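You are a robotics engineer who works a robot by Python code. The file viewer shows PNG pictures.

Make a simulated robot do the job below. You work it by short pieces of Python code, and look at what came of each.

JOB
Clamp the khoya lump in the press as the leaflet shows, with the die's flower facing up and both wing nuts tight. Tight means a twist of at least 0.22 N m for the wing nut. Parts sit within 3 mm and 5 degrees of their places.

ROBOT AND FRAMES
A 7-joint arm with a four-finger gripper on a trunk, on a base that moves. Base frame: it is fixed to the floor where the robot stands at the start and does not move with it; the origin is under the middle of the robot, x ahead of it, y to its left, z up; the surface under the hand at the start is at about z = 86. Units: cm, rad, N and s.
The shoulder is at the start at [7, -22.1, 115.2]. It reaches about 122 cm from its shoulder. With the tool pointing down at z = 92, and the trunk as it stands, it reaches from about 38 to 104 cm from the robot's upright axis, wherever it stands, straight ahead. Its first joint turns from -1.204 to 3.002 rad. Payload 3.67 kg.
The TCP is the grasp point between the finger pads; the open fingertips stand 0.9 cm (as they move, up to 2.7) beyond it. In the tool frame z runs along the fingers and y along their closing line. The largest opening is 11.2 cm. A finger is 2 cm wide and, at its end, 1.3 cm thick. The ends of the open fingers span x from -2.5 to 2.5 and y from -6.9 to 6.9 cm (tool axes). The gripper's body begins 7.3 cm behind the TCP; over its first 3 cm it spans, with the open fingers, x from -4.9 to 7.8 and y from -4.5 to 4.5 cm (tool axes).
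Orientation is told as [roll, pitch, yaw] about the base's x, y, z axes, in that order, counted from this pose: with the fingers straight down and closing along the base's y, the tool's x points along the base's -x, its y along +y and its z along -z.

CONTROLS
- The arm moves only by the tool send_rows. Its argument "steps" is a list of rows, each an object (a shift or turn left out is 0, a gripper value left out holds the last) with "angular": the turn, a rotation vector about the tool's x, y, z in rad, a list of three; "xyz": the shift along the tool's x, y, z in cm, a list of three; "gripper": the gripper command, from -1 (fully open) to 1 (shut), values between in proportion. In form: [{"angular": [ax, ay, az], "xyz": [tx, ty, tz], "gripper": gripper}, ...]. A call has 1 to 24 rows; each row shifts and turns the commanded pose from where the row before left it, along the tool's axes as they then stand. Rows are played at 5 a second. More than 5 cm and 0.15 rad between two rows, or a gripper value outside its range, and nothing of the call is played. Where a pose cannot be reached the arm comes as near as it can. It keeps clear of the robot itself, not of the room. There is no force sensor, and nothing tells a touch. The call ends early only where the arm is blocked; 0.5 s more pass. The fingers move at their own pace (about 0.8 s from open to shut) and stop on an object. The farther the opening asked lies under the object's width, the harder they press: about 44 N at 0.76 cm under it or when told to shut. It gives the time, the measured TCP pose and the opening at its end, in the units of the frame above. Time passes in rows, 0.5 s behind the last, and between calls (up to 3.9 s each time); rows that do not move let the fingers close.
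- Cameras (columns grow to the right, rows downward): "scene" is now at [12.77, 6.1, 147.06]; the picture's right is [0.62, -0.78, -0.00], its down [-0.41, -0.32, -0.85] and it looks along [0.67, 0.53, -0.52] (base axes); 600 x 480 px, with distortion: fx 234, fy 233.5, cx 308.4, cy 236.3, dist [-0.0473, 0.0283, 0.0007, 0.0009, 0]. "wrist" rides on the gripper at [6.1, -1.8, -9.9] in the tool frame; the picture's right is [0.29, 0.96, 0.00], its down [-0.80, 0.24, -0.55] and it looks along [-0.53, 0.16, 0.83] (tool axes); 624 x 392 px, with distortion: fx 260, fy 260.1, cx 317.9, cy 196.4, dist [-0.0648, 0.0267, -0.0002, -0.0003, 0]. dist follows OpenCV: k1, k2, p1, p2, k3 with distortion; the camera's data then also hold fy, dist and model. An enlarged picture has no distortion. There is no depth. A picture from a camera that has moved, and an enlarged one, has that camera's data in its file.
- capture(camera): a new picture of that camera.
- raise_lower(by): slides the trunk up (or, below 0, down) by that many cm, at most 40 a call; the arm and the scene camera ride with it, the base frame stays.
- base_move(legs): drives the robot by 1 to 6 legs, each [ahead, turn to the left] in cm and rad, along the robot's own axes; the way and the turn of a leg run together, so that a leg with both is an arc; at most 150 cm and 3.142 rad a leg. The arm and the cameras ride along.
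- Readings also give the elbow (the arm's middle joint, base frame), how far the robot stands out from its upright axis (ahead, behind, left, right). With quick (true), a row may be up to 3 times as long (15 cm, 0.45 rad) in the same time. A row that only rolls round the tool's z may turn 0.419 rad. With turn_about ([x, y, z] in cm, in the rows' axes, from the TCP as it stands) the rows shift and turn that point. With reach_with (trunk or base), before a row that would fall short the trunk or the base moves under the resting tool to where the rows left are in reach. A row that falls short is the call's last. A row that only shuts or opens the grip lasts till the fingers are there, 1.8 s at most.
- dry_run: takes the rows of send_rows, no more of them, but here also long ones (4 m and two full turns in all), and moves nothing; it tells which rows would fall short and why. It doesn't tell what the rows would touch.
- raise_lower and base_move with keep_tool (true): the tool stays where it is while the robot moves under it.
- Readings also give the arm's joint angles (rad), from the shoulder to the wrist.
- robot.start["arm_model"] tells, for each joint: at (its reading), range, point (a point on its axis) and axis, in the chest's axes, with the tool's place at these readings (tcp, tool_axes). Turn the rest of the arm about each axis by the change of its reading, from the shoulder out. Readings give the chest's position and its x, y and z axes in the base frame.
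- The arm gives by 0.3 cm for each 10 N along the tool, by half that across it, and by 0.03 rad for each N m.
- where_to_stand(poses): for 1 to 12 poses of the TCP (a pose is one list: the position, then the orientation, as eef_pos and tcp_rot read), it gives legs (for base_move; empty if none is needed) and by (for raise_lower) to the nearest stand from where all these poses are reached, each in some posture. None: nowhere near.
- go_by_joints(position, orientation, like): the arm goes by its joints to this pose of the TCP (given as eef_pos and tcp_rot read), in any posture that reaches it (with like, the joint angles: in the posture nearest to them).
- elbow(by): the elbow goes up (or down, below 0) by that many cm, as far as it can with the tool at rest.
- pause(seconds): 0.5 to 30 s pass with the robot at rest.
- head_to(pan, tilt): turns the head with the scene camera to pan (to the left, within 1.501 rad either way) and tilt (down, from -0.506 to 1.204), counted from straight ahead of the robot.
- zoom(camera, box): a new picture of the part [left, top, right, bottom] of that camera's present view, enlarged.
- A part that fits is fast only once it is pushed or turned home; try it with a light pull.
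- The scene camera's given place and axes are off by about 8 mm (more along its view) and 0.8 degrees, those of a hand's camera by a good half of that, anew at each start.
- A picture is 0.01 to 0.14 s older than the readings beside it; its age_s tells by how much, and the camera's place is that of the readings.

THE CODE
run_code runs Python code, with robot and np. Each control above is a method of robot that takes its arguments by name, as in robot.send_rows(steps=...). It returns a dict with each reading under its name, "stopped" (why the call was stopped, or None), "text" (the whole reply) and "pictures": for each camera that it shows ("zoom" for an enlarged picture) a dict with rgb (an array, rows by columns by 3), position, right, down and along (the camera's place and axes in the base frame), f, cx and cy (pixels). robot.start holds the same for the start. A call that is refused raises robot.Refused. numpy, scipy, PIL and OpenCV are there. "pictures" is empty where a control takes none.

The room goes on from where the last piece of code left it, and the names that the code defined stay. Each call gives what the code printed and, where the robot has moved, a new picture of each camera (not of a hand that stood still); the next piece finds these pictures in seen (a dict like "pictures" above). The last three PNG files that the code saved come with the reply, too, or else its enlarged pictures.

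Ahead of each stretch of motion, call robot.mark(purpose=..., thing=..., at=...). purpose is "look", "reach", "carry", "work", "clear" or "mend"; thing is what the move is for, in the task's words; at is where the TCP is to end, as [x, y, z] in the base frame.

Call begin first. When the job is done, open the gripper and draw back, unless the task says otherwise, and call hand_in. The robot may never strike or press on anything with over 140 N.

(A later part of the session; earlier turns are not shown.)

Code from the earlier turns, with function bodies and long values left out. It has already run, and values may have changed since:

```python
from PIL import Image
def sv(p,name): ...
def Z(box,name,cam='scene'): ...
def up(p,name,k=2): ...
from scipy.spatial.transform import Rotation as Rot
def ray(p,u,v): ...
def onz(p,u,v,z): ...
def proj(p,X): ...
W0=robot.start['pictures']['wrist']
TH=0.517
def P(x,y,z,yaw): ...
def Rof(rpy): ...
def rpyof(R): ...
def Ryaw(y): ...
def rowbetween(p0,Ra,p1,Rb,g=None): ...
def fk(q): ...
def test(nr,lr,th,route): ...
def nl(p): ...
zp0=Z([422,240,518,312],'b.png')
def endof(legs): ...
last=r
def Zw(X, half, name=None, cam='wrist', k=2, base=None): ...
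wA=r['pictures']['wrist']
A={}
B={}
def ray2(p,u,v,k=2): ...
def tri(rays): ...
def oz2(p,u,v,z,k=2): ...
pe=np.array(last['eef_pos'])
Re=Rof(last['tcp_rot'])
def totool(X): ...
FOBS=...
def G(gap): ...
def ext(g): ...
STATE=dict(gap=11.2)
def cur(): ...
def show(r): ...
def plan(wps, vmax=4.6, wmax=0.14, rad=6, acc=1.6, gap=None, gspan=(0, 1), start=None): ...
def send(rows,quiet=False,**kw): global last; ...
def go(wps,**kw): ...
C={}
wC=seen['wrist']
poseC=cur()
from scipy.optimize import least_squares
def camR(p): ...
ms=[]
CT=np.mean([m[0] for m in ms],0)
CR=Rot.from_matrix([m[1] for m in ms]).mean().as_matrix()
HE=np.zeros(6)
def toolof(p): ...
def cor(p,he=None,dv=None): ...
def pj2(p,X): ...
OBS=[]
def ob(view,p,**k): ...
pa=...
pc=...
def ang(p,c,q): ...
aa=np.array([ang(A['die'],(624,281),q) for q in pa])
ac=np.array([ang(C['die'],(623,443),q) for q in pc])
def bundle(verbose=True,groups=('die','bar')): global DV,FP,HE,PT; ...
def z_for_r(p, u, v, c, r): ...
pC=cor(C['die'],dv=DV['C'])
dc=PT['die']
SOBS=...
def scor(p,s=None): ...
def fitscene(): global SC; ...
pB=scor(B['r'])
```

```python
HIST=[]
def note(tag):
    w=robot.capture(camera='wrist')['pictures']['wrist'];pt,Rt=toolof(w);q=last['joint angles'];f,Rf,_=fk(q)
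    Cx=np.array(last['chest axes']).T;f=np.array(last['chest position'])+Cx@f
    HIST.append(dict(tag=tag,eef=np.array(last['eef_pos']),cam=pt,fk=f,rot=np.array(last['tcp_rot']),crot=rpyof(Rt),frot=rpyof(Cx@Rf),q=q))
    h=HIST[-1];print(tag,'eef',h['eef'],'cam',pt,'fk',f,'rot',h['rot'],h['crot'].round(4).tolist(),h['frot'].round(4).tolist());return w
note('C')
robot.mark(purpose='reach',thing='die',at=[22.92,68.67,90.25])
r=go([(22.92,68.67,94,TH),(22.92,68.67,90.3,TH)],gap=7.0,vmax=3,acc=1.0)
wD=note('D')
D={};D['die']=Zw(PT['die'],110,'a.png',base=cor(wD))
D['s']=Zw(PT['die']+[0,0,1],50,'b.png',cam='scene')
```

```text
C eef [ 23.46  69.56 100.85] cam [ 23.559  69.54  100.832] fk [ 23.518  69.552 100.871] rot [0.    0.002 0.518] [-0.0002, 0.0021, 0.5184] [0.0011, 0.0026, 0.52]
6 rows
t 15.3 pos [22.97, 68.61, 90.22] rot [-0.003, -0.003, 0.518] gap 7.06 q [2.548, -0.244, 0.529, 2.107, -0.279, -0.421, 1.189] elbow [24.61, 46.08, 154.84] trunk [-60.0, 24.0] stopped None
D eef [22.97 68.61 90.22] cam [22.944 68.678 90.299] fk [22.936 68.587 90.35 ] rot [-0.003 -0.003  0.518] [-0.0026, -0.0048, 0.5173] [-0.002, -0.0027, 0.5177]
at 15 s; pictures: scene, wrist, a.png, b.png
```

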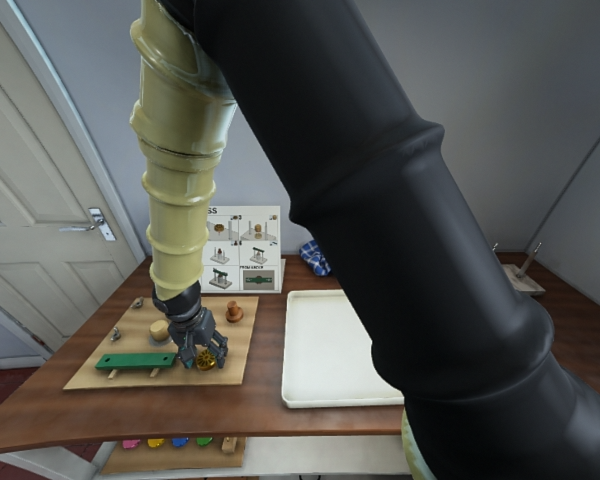

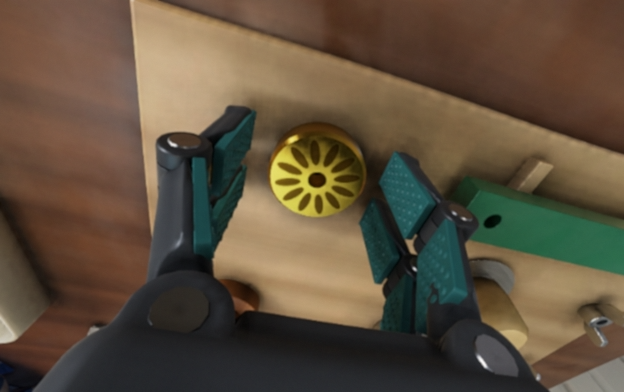

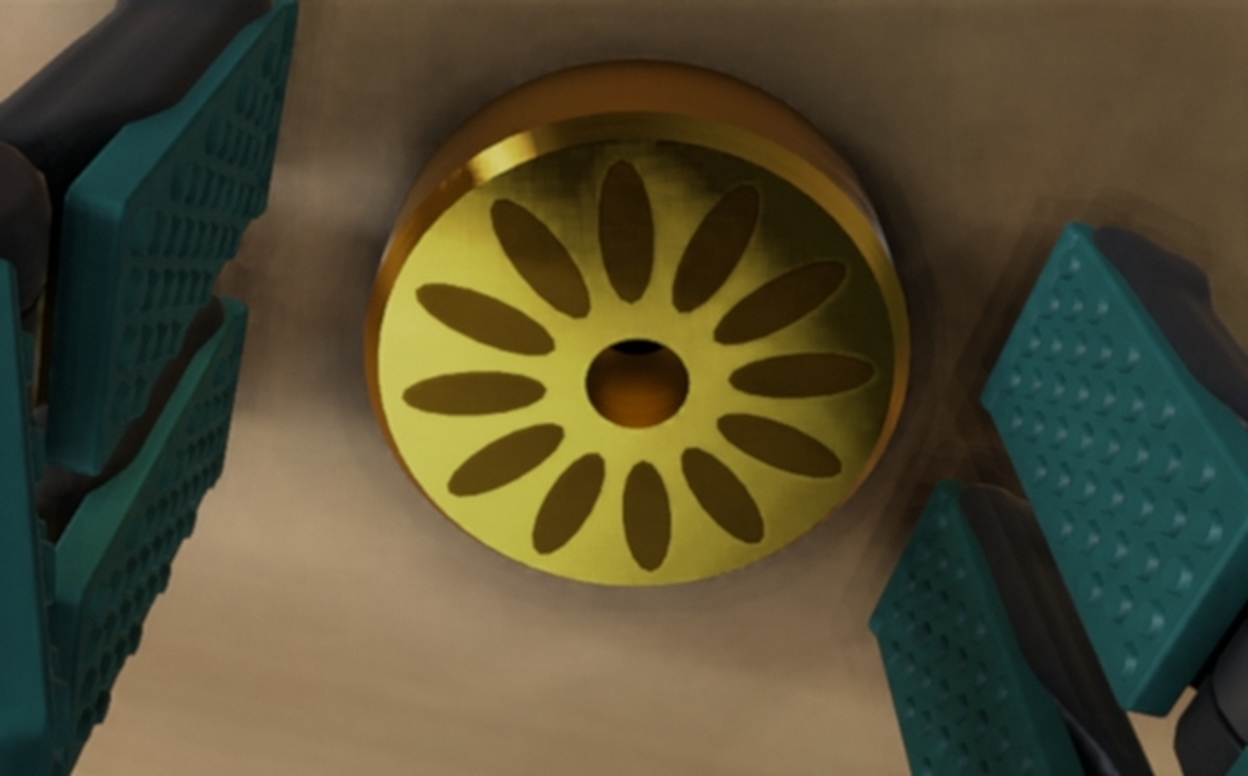

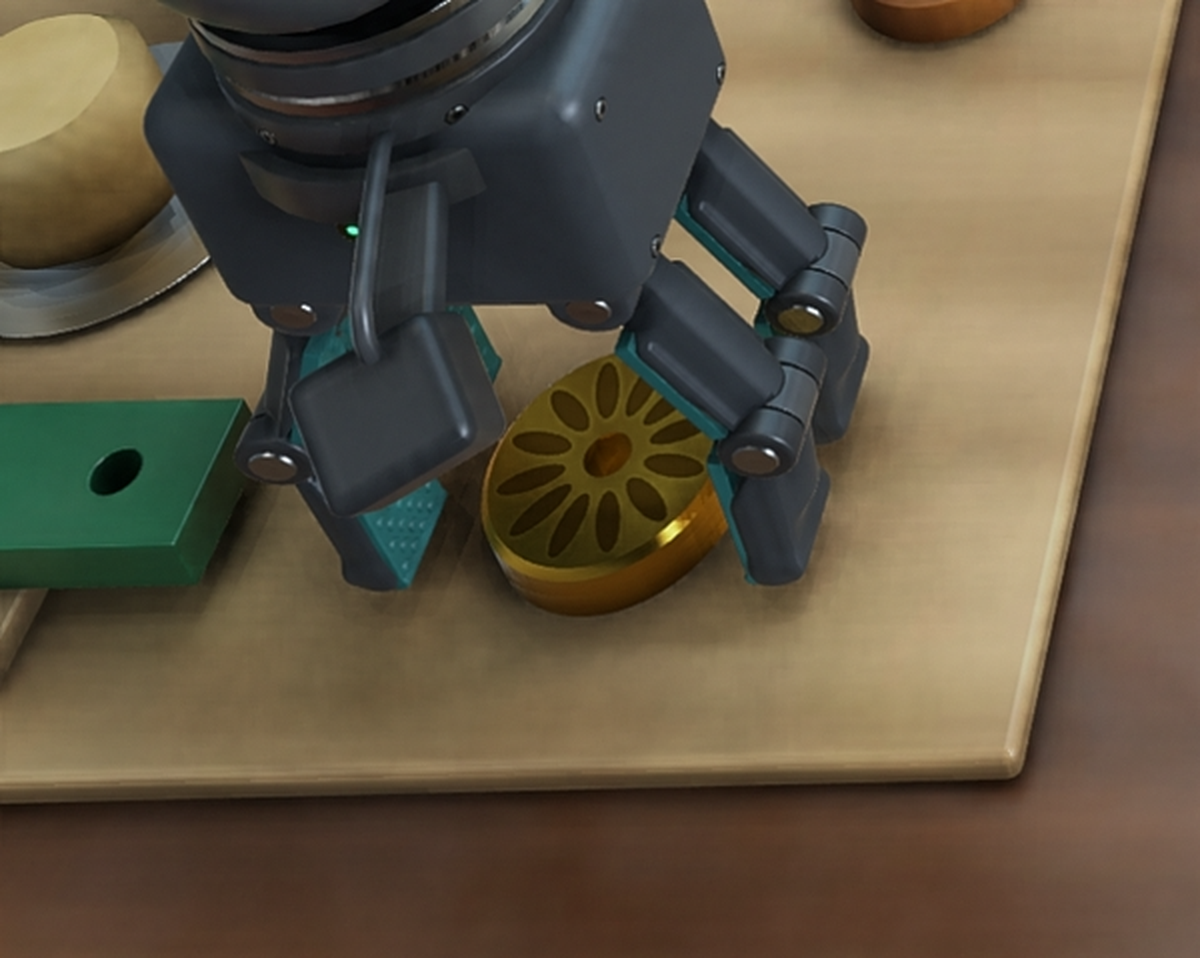

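```python
D['bar']=Z([440,150,624,265],'c.png','wrist');up(D['bar'],'c.png')
pd_=[(621,160),(752,185),(845,266),(874,371),(840,470),(759,541),(650,571),(537,553),(449,490),(403,396),(417,290),(497,200)]
ob('D',D['die'],die=(637.5,383.5))
ad=np.array([ang(D['die'],(637,383),q) for q in pd_])
for i in range(12):
    j=np.argmin(abs(np.angle(np.exp(1j*(ad-aa[i])))));ob('D',D['die'],**{'die_%d'%i:pd_[j]})
for n in ['bar_h1','bar_c1','bar_c2']: print(n,pj2(cor(D['bar']),PT[n]))
bundle()
def intool(X,p,dv=None):
    pt,Rt=toolof(p)
    if dv is not None: pt=pt+dv[:3];Rt=Rot.from_rotvec(dv[3:]).as_matrix()@Rt
    return Rt.T@(X-pt)
print(intool(PT['die'],wD,DV['D']))
```

```text
bar_h1 [[353.288 480.223]]
bar_c1 [[262.769 273.199]]
bar_c2 [[ 45.746 565.527]]
HE [0.418, -0.0666, -0.0131, -0.0105, -0.0007, 0.0021] sd [0.0607, 0.0536, 0.1169, 0.0022, 0.0022, 0.0031] fp [0.016 0.035 0.001 0.913]
rms obs 0.739590555815472 fingers [ -0.8  -1.6  -2.8  -4.4  -1.6   2.4  -2.4  -2.    2.4  -1.2   2.4  -3.2   3.6   0.8   2.   -4.   20.8   4.8   1.2  -2.8  -8.4   5.2 -10.4   6.4]
bar_c1 [17.004 74.546 89.331] [0.063 0.077 0.163]
bar_c2 [19.675 76.146 89.333] [0.066 0.077 0.163]
bar_c3 [ 7.744 90.442 89.331] [0.1   0.108 0.163]
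bar_c4 [10.425 92.024 89.333] [0.102 0.11  0.163]
bar_h1 [17.35  77.059 89.334] [0.066 0.079 0.163]
bar_h2 [10.071 89.53  89.335] [0.095 0.105 0.163]
die [22.935 68.776 88.473] [0.061 0.07  0.146]
n2 [14.839 96.963 88.157] [0.114 0.144 0.198]
A [0.011, 0.0059, 0.0079, 0.0002, -0.0007, -0.0001]
C [-0.0432, 0.0268, -0.0883, 0.0003, 0.0005, -0.0002]
D [0.0163, -0.0502, 0.0289, 0.0, -0.0001, 0.0004]
[-0.042  0.146  1.855]
at 15 s; pictures: c.png
```

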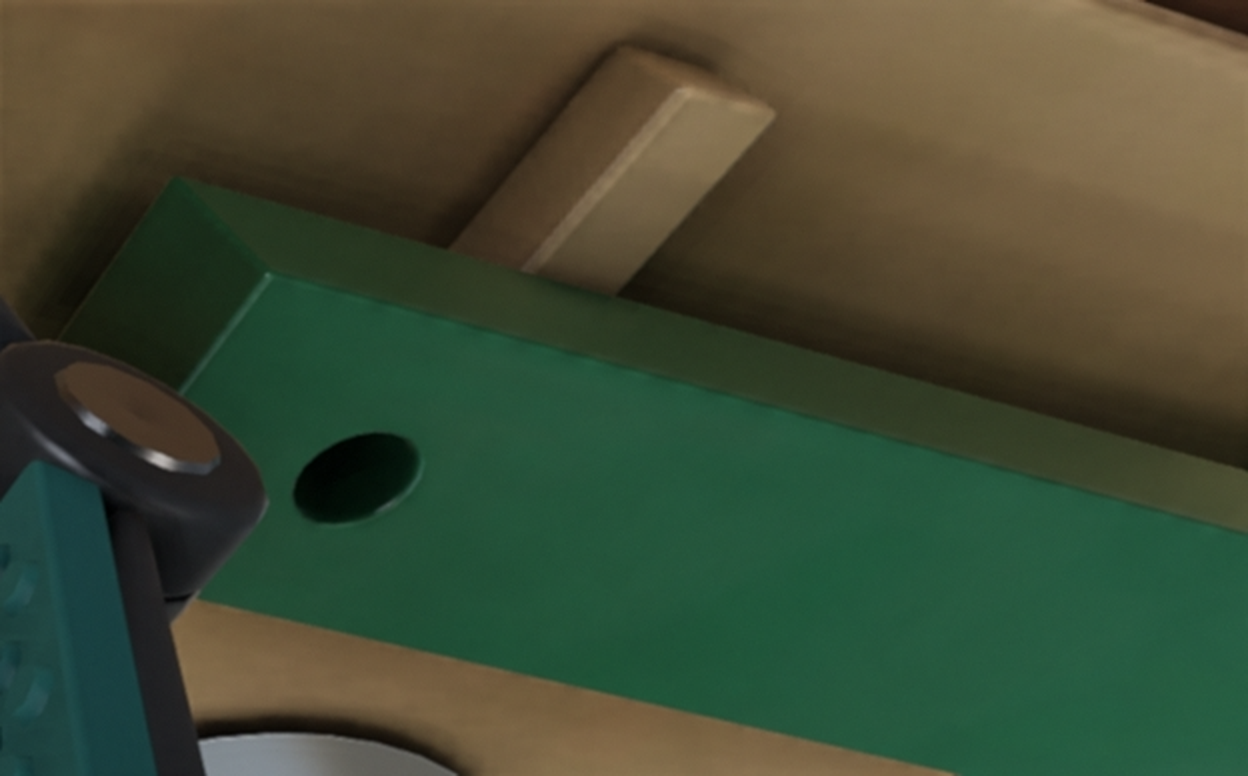

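```python
ob('D',D['bar'],bar_h1=(357,478),bar_c1=(268,274))
import inspect
CMD=[np.array([22.95,68.63,90.29]),Rof([-0.001,-0.002,0.5175])]
def cur(): return CMD[0].copy(),rpyof(CMD[1])
def send(rows,quiet=False,**kw):
    global last
    for i in range(0,len(rows),24):
        r=robot.send_rows(steps=rows[i:i+24],**kw);last=r
        for x in rows[i:i+24]:
            if 'gripper' in x: STATE['gap']=(1-x['gripper'])*5.6
            CMD[0]=CMD[0]+CMD[1]@np.array(x.get('xyz',[0,0,0]),float);CMD[1]=CMD[1]@Rot.from_rotvec(x.get('angular',[0,0,0])).as_matrix()
        if not quiet: show(r)
        if r['stopped']: print(r['text']);break
    return r
def note(tag):
    w=robot.capture(camera='wrist')['pictures']['wrist'];pt,Rt=toolof(w);q=last['joint angles'];f,Rf,_=fk(q)
    Cx=np.array(last['chest axes']).T;f=np.array(last['chest position'])+Cx@f
    h=dict(tag=tag,eef=np.array(last['eef_pos']),cam=pt,fk=f,rot=np.array(last['tcp_rot']),crot=rpyof(Rt),frot=rpyof(Cx@Rf),q=q,cmd=cur(),gap=last['finger_gap']);HIST.append(h)
    c,e=cur();wr=lambda a:np.angle(np.exp(1j*a)).round(4).tolist()
    print(tag,'cmd',c,e,'| d eef',h['eef']-c,'cam',pt-c,'fk',f-c,'| drot',wr(h['rot']-e),wr(h['crot']-e),wr(h['frot']-e));return w
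def grip(g,n=1): return [dict(gripper=G(g))]+[dict() for _ in range(n-1)]
rows=plan([(22.90,68.73,89.88,TH)],gap=5.6,vmax=0.3,acc=0.3)
rows+= [dict(gripper=G(4.3))]
r=send(rows)
wE=note('E')
E={};E['die']=Zw(PT['die'],110,'a.png',base=cor(wE))
```

```text
t 16.7 pos [22.91, 68.8, 90.0] rot [0.004, -0.001, 0.518] gap 5.03 q [2.532, -0.234, 0.534, 2.103, -0.323, -0.417, 1.227] elbow [25.53, 46.03, 154.69] trunk [-60.0, 24.0] stopped None
E cmd [22.9  68.73 89.88] [0.    0.    0.517] | d eef [0.01 0.07 0.12] cam [-0.11   0.029  0.064] fk [0.074 0.09  0.126] | drot [0.004, -0.001, 0.001] [0.0035, -0.0021, 0.0006] [0.0028, -0.0032, 0.0008]
at 17 s; pictures: scene, wrist, a.png
```

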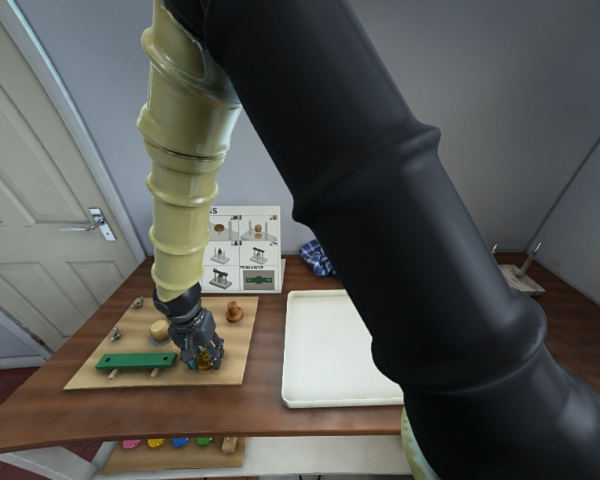

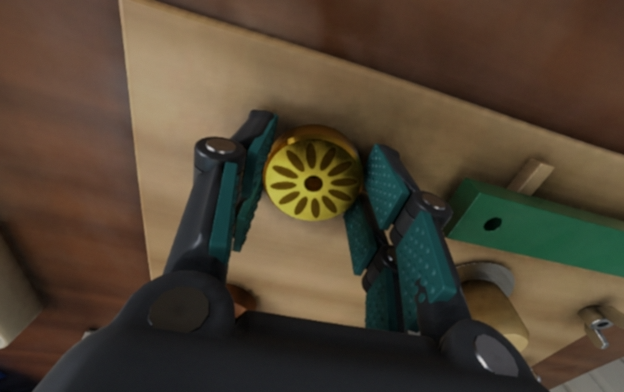

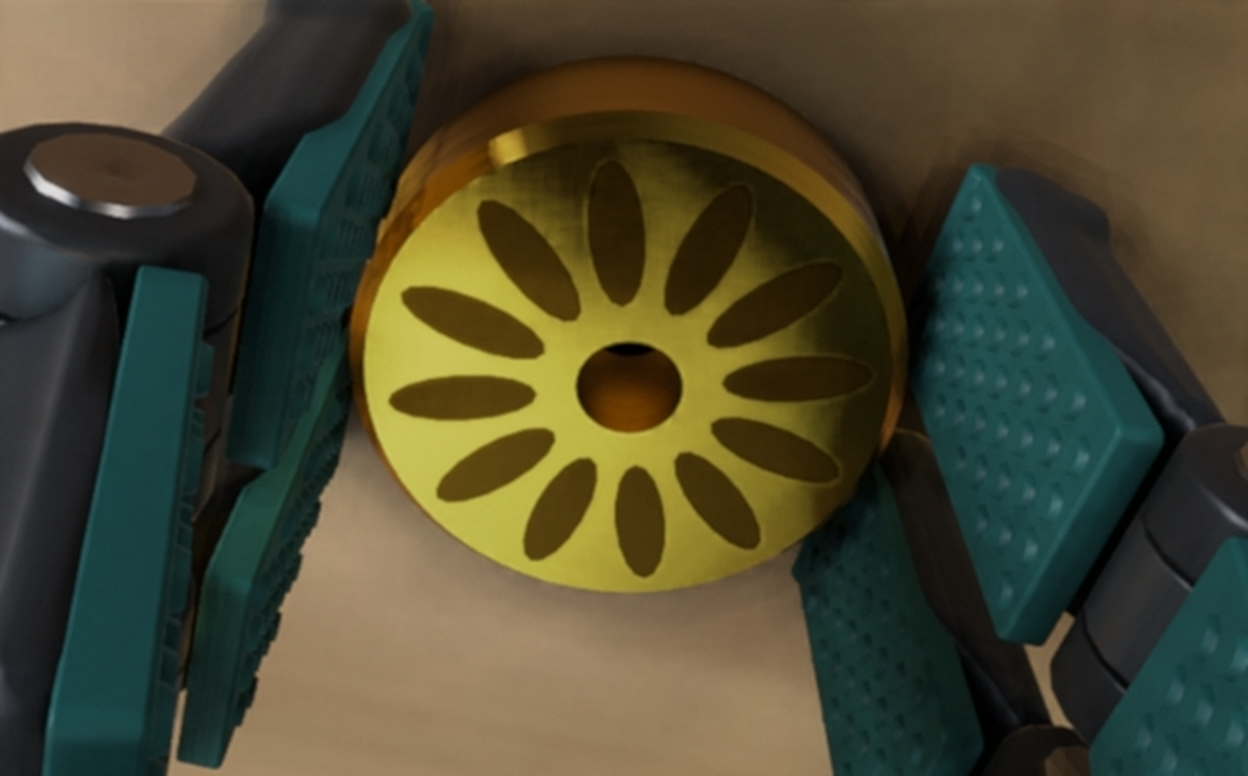

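```python
def bundle_patch(): pass
fitscene()
q=scor(zp0)
for zb in (88.0,88.5):
    b1=oz2(q,288,540,zb);b2=oz2(q,830,596,zb);pin=oz2(q,553,563,zb)
    print(zb,b1,b2,pin,np.linalg.norm(b1-b2),np.arctan2(*(b1-b2)[1::-1])-np.pi/2)
    for b,(u,v),(u2,v2) in ((b1,(454,118),(415,222)),(b2,(1060,170),(1006,273))):
        print(tri([ray2(q,u,v),(b,np.array([0,0,1.]))])[0],tri([ray2(q,u2,v2),(b,np.array([0,0,1.]))])[0])
    c=oz2(q,1104,801,zb);print('thick',tri([ray2(q,1068,860),(c,np.array([0,0,1.]))])[0])
sp=Z([470,230,570,310],'b.png');up(sp,'b.png')
rows=plan([(22.9,68.73,99,TH),(60,42,106,TH),(90,5,108,TH)],rad=8)
print(len(rows));print(robot.dry_run(steps=rows[:24])['text'])
```

```text
SC [ 0.774  0.25   0.214 -0.014 -0.008 -0.   ] [-0.  -0.1  0.8  0.6 -0.2  0.3 -0.2  0.7 -0.1 -1.2  0.3  1.3  0.6 -1.8 -1.1  0.4]
88.0 [92.438  5.94  88.   ] [99.576 -6.742 88.   ] [96.177 -0.307 88.   ] 14.553240146857707 0.5126821683186202
[ 92.437   6.062 103.034] [92.437  6.013 99.618]
[ 99.59   -6.642 102.984] [99.585 -6.679 99.65 ]
thick [ 95.051 -13.264  85.763]
88.5 [91.764  5.936 88.5  ] [98.842 -6.638 88.5  ] [95.471 -0.258 88.5  ] 14.429350995885786 0.5126821683186202
[ 91.763   6.057 103.406] [ 91.763   6.009 100.019]
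[ 98.856  -6.538 103.356] [ 98.85   -6.575 100.05 ]
thick [ 94.355 -13.104  86.282]
24
every row is in reach
at 17 s; pictures: scene, wrist, b.png
```

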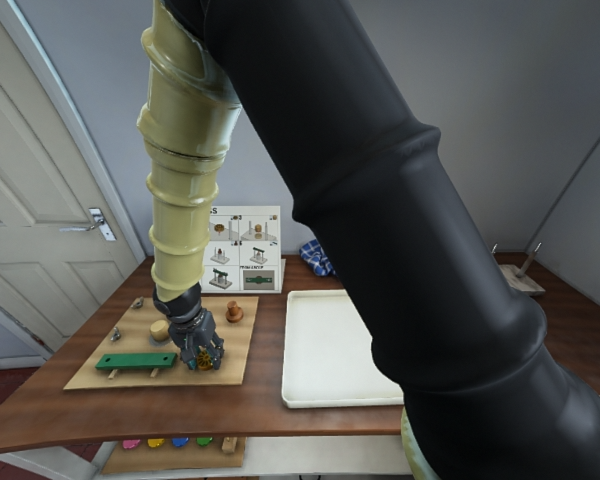

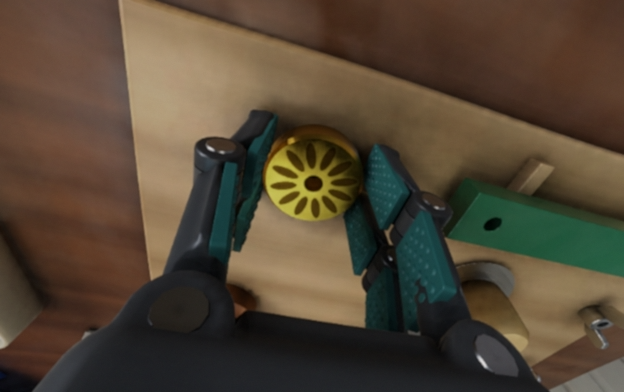

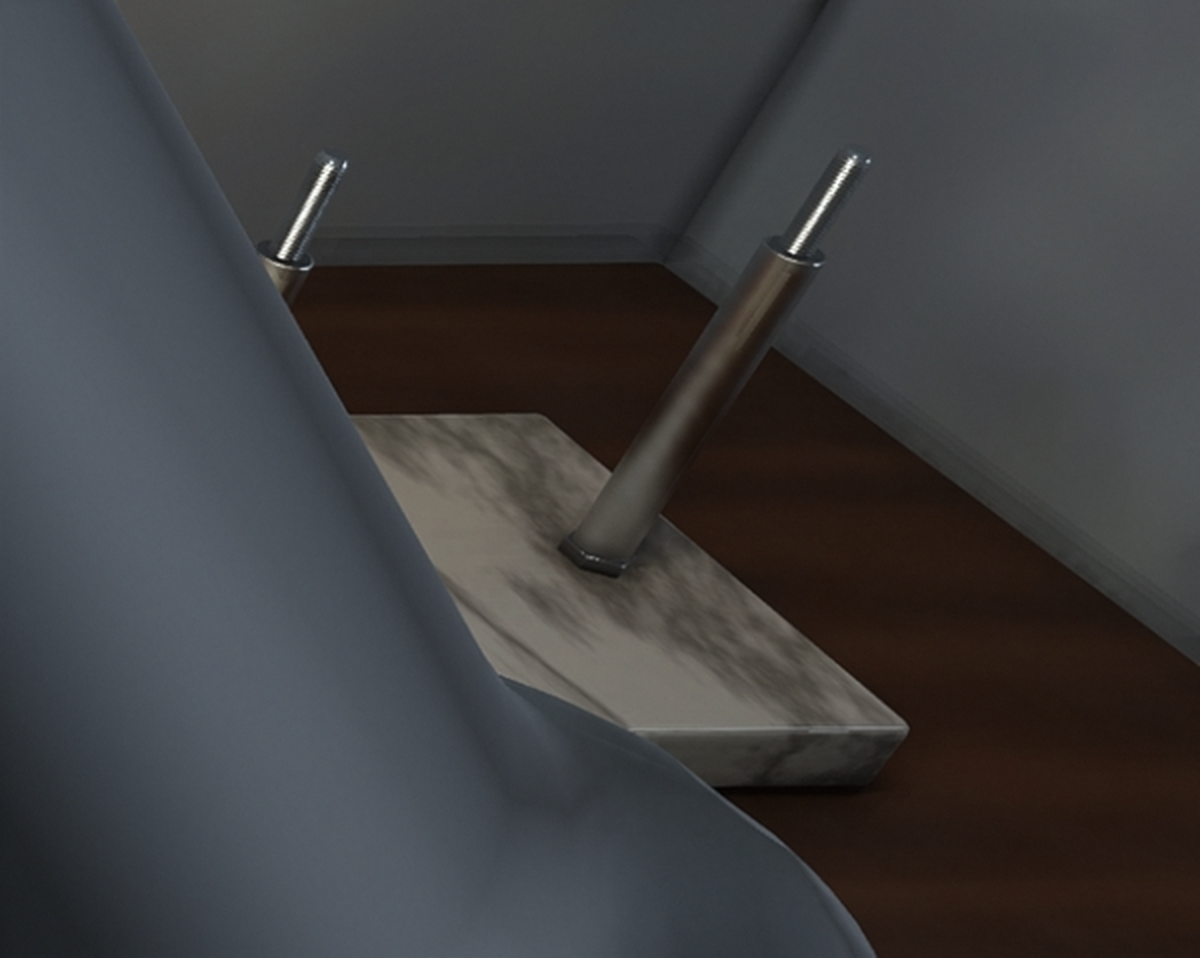

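```python
YP=0.513
robot.mark(purpose='carry',thing='die',at=[95.3,-0.3,91.7])
rows=plan([(22.9,68.73,99,TH),(60,40,107,TH),(89.5,3.5,110.5,YP)],rad=8,vmax=4.8)
print(len(rows));r=send(rows);wF=note('F');print(r['text'])
```

```text
24
t 22.3 pos [89.48, 3.34, 110.36] rot [0.003, 0.001, 0.512] gap 4.92 q [2.759, 0.459, -0.965, 1.58, 0.089, -0.981, -0.71] elbow [48.11, 11.27, 156.57] trunk [-60.0, 24.0] stopped None
F cmd [ 89.5   3.5 110.5] [0.    0.    0.513] | d eef [-0.02 -0.16 -0.14] cam [-0.13  -0.215 -0.092] fk [-0.073 -0.095  0.016] | drot [0.003, 0.001, -0.001] [0.0019, 0.0001, -0.002] [0.0026, 0.0016, -0.0036]
clock: 22.3
eef_pos: [89.48, 3.34, 110.36]
tcp_rot: [0.003, 0.001, 0.512]
finger_gap: 4.92
joint angles: [2.759, 0.459, -0.965, 1.58, 0.089, -0.981, -0.71]
elbow: [48.11, 11.27, 156.57]
joints allow a turn about the tool's z of: [4.363, -2.443]
trunk travel left (down, up): [-60.0, 24.0]
robot x, y, heading: [-5.15, 21.92, 0.884]
stands out: [52.2, 28.0, 30.0, 91.5]
chest position: [-4.98, 21.84, 115.24]
chest axes: [[0.6351, 0.7724, -0.0003], [-0.7724, 0.6351, 0.0006], [0.0007, -0.0001, 1.0]]
head pan, tilt: [-0.382, 0.56]
at 22 s; pictures: scene, wrist
```

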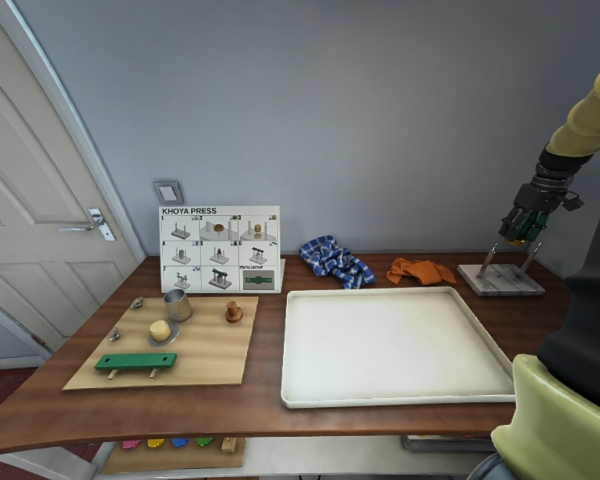

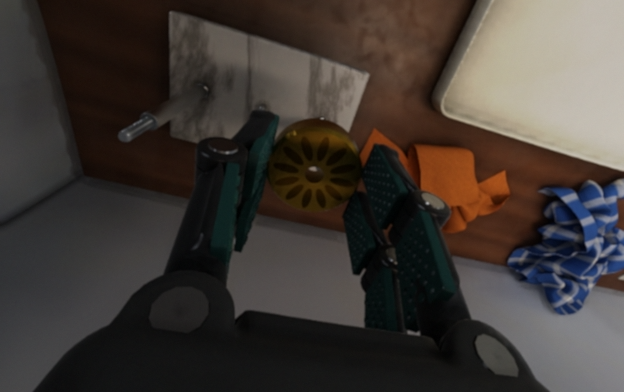

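```python
def upg(p,name,k=2,gam=0.6):
    im=Image.fromarray((255*(p['rgb']/255.)**gam).astype(np.uint8));im.resize((im.width*k,im.height*k),Image.LANCZOS).save(name)
Fz={}
Fz['die']=Z([225,100,405,213+8],'a.png','wrist');upg(Fz['die'],'a.png')
Fz['pr']=Z([105,0,385,176],'b.png','wrist');upg(Fz['pr'],'b.png')
Fz['s']=Z([455,195,585,299],'c.png');upg(Fz['s'],'c.png')
```

```text
at 22 s; pictures: a.png, b.png, c.png
```

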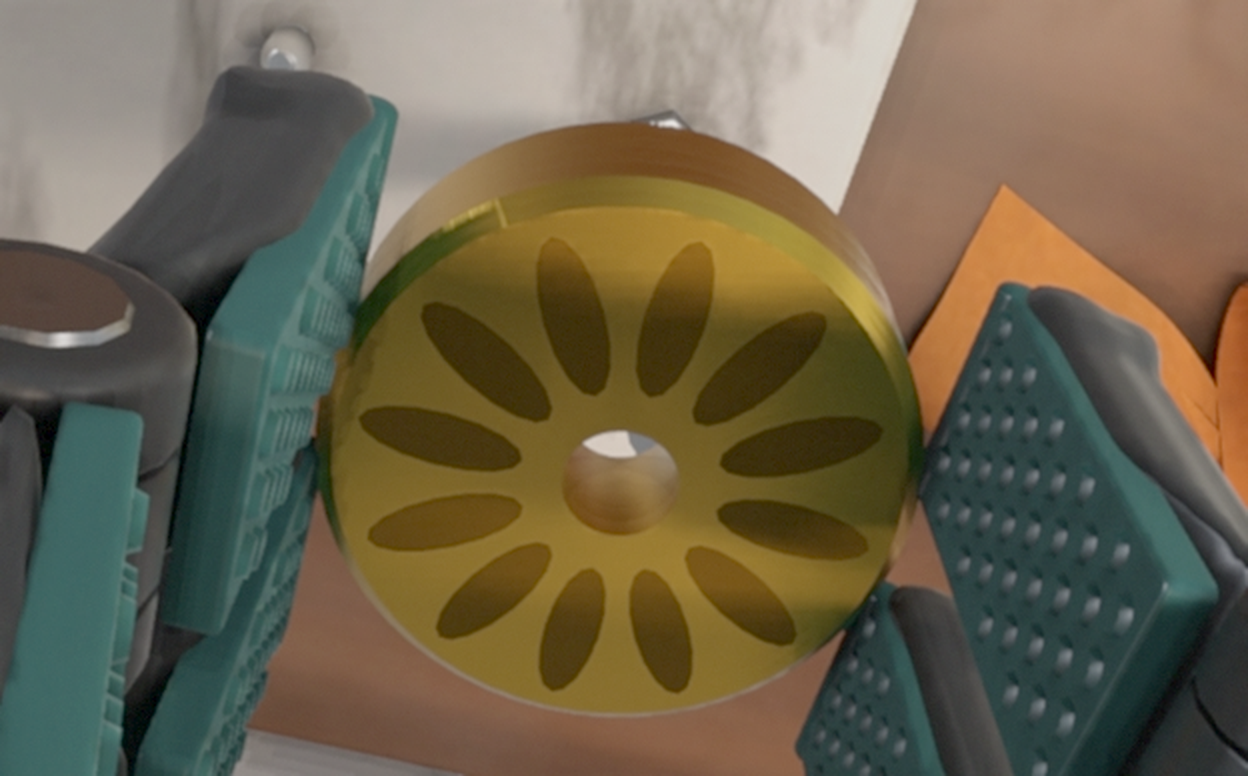

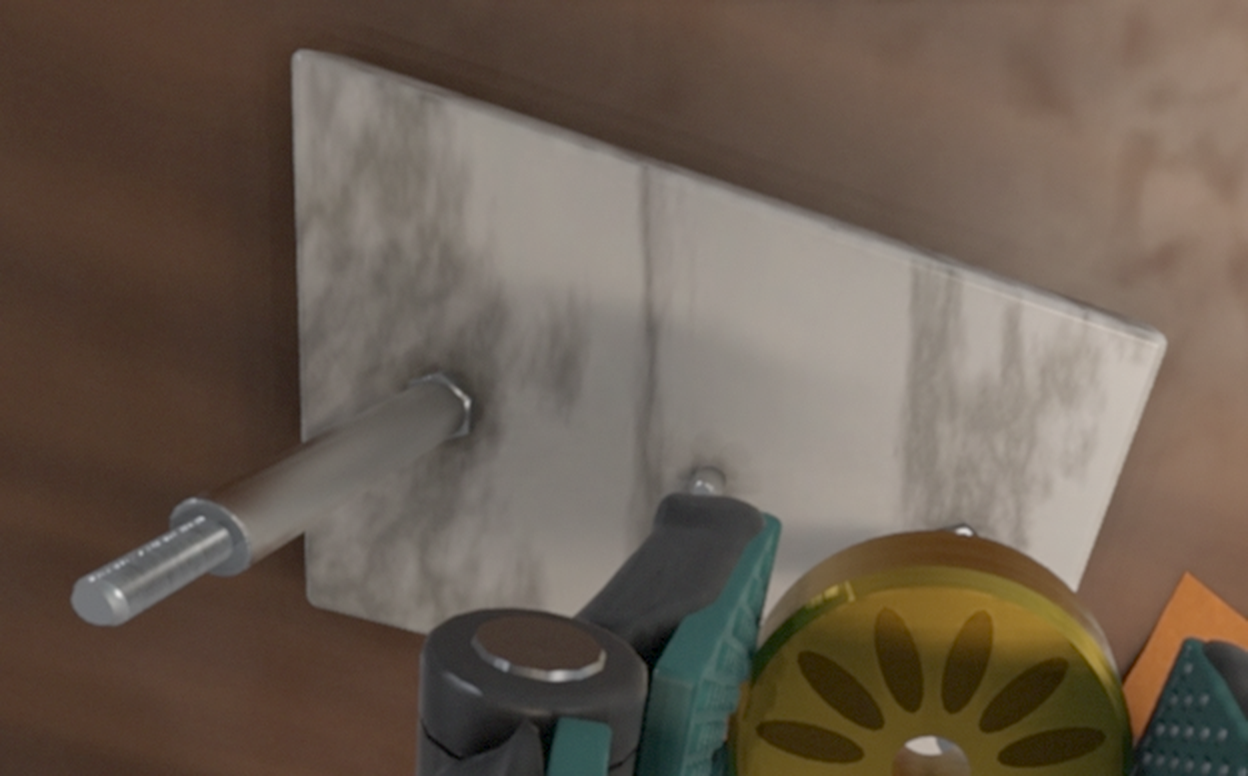

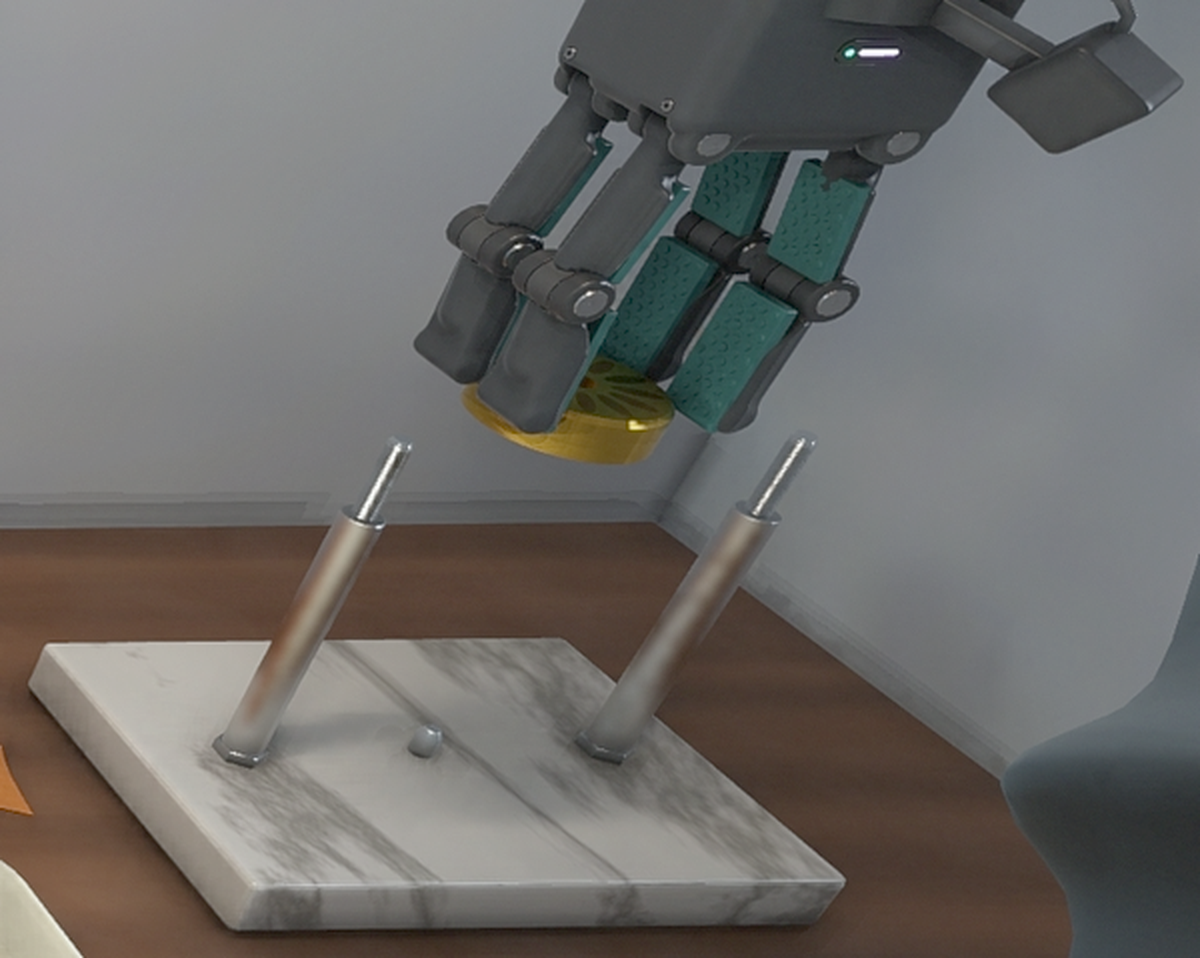

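```python
rp=np.mean([np.linalg.norm((PT['die_%d'%i]-PT['die'])[:2]) for i in range(12)]);print('petal r',rp)
def camtool(p):
    # picture with the camera pose in the tool frame
    Rc=Rot.from_rotvec(HE[3:]).as_matrix()@CR;q=dict(p);q.update(position=CT+HE[:3],right=Rc[:,0],down=Rc[:,1],along=Rc[:,2]);return q
def diepose(p,c,tips):
    q=camtool(p);best=None
    for sgn in (1,-1):
        for a0 in np.arange(0,6.28,0.8):
            def res(x):
                Rm=Rot.from_rotvec([x[3],x[4],0]).as_matrix();a=x[5]+sgn*np.arange(12)*np.pi/6
                X=np.c_[rp*np.cos(a),rp*np.sin(a),np.zeros(12)]@Rm.T+x[:3]
                return np.r_[(pj2(q,X)-np.array(tips)).ravel(),pj2(q,x[:3])[0]-c]
            s=least_squares(res,[0,0,1.5,0,0,a0])
            if best is None or s.cost<best.cost: best=s
    print('die in tool',best.x,'rms',np.sqrt(np.mean(best.fun**2)));return best.x
xE=diepose(E['die'],(629.5,387),[(610,159),(746,186),(840,268),(872,376),(837,475),(755,547),(644,576),(529,559),(438,495),(390,401),(402,293),(483,202)])
xF=diepose(Fz['die'],(621,482),[(551,238),(702,243),(823,316),(881,432),(867,546),(791,642),(679,692),(552,690),(440,633),(369,536),(360,419),(425,306)])
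Fz['L']=Z([335,130,485,230+60],'a.png','wrist');upg(Fz['L'],'a.png')
Fz['s2']=Z([490,210,550,258],'b.png');upg(Fz['s2'],'b.png')
```

```text
petal r 2.2354244873605773
die in tool [-0.104 -0.03   1.489  0.     0.01   5.935] rms 0.8340577564343334
die in tool [-0.042  0.003  2.308 -0.003  0.005  5.761] rms 1.1470202095638447
at 22 s; pictures: a.png, b.png
```

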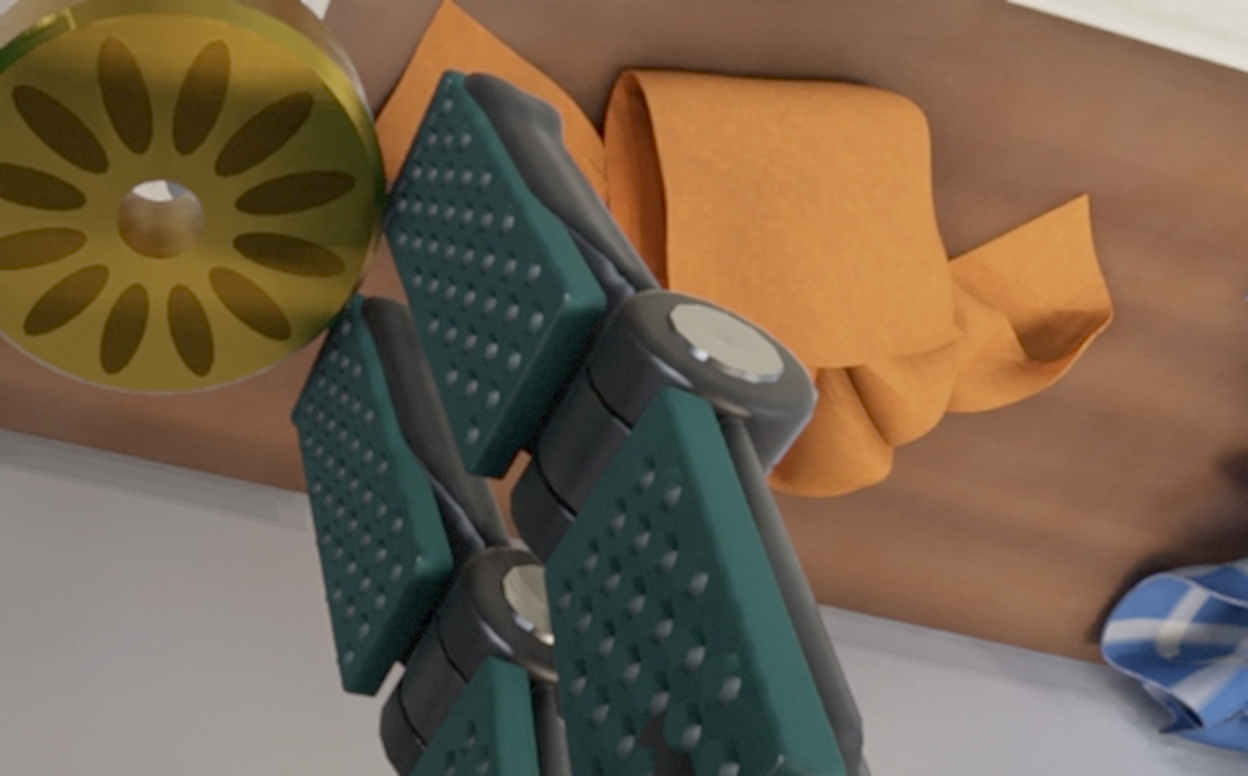

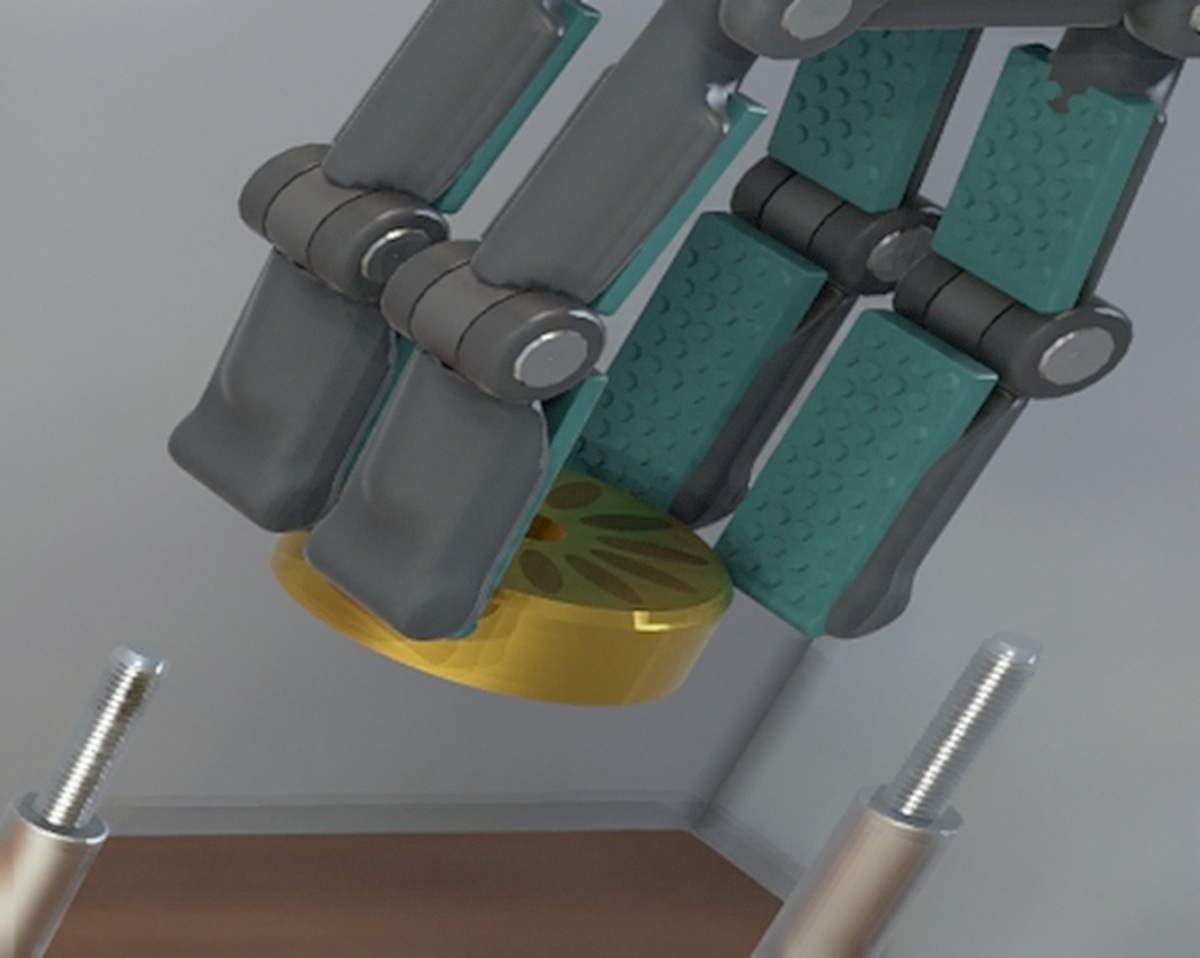

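```python
Fz['pin']=Z([235,80,295,118],'a.png','wrist');upg(Fz['pin'],'a.png')
Fz['sp']=Z([455,255,550,300],'b.png');upg(Fz['sp'],'b.png')
Fz['st']=Z([108,98,188,148],'c.png','wrist');upg(Fz['st'],'c.png')
print(robot.capture(camera='wrist')['taken'])
```

```text
at 22 s; pictures: a.png, b.png, c.png
```

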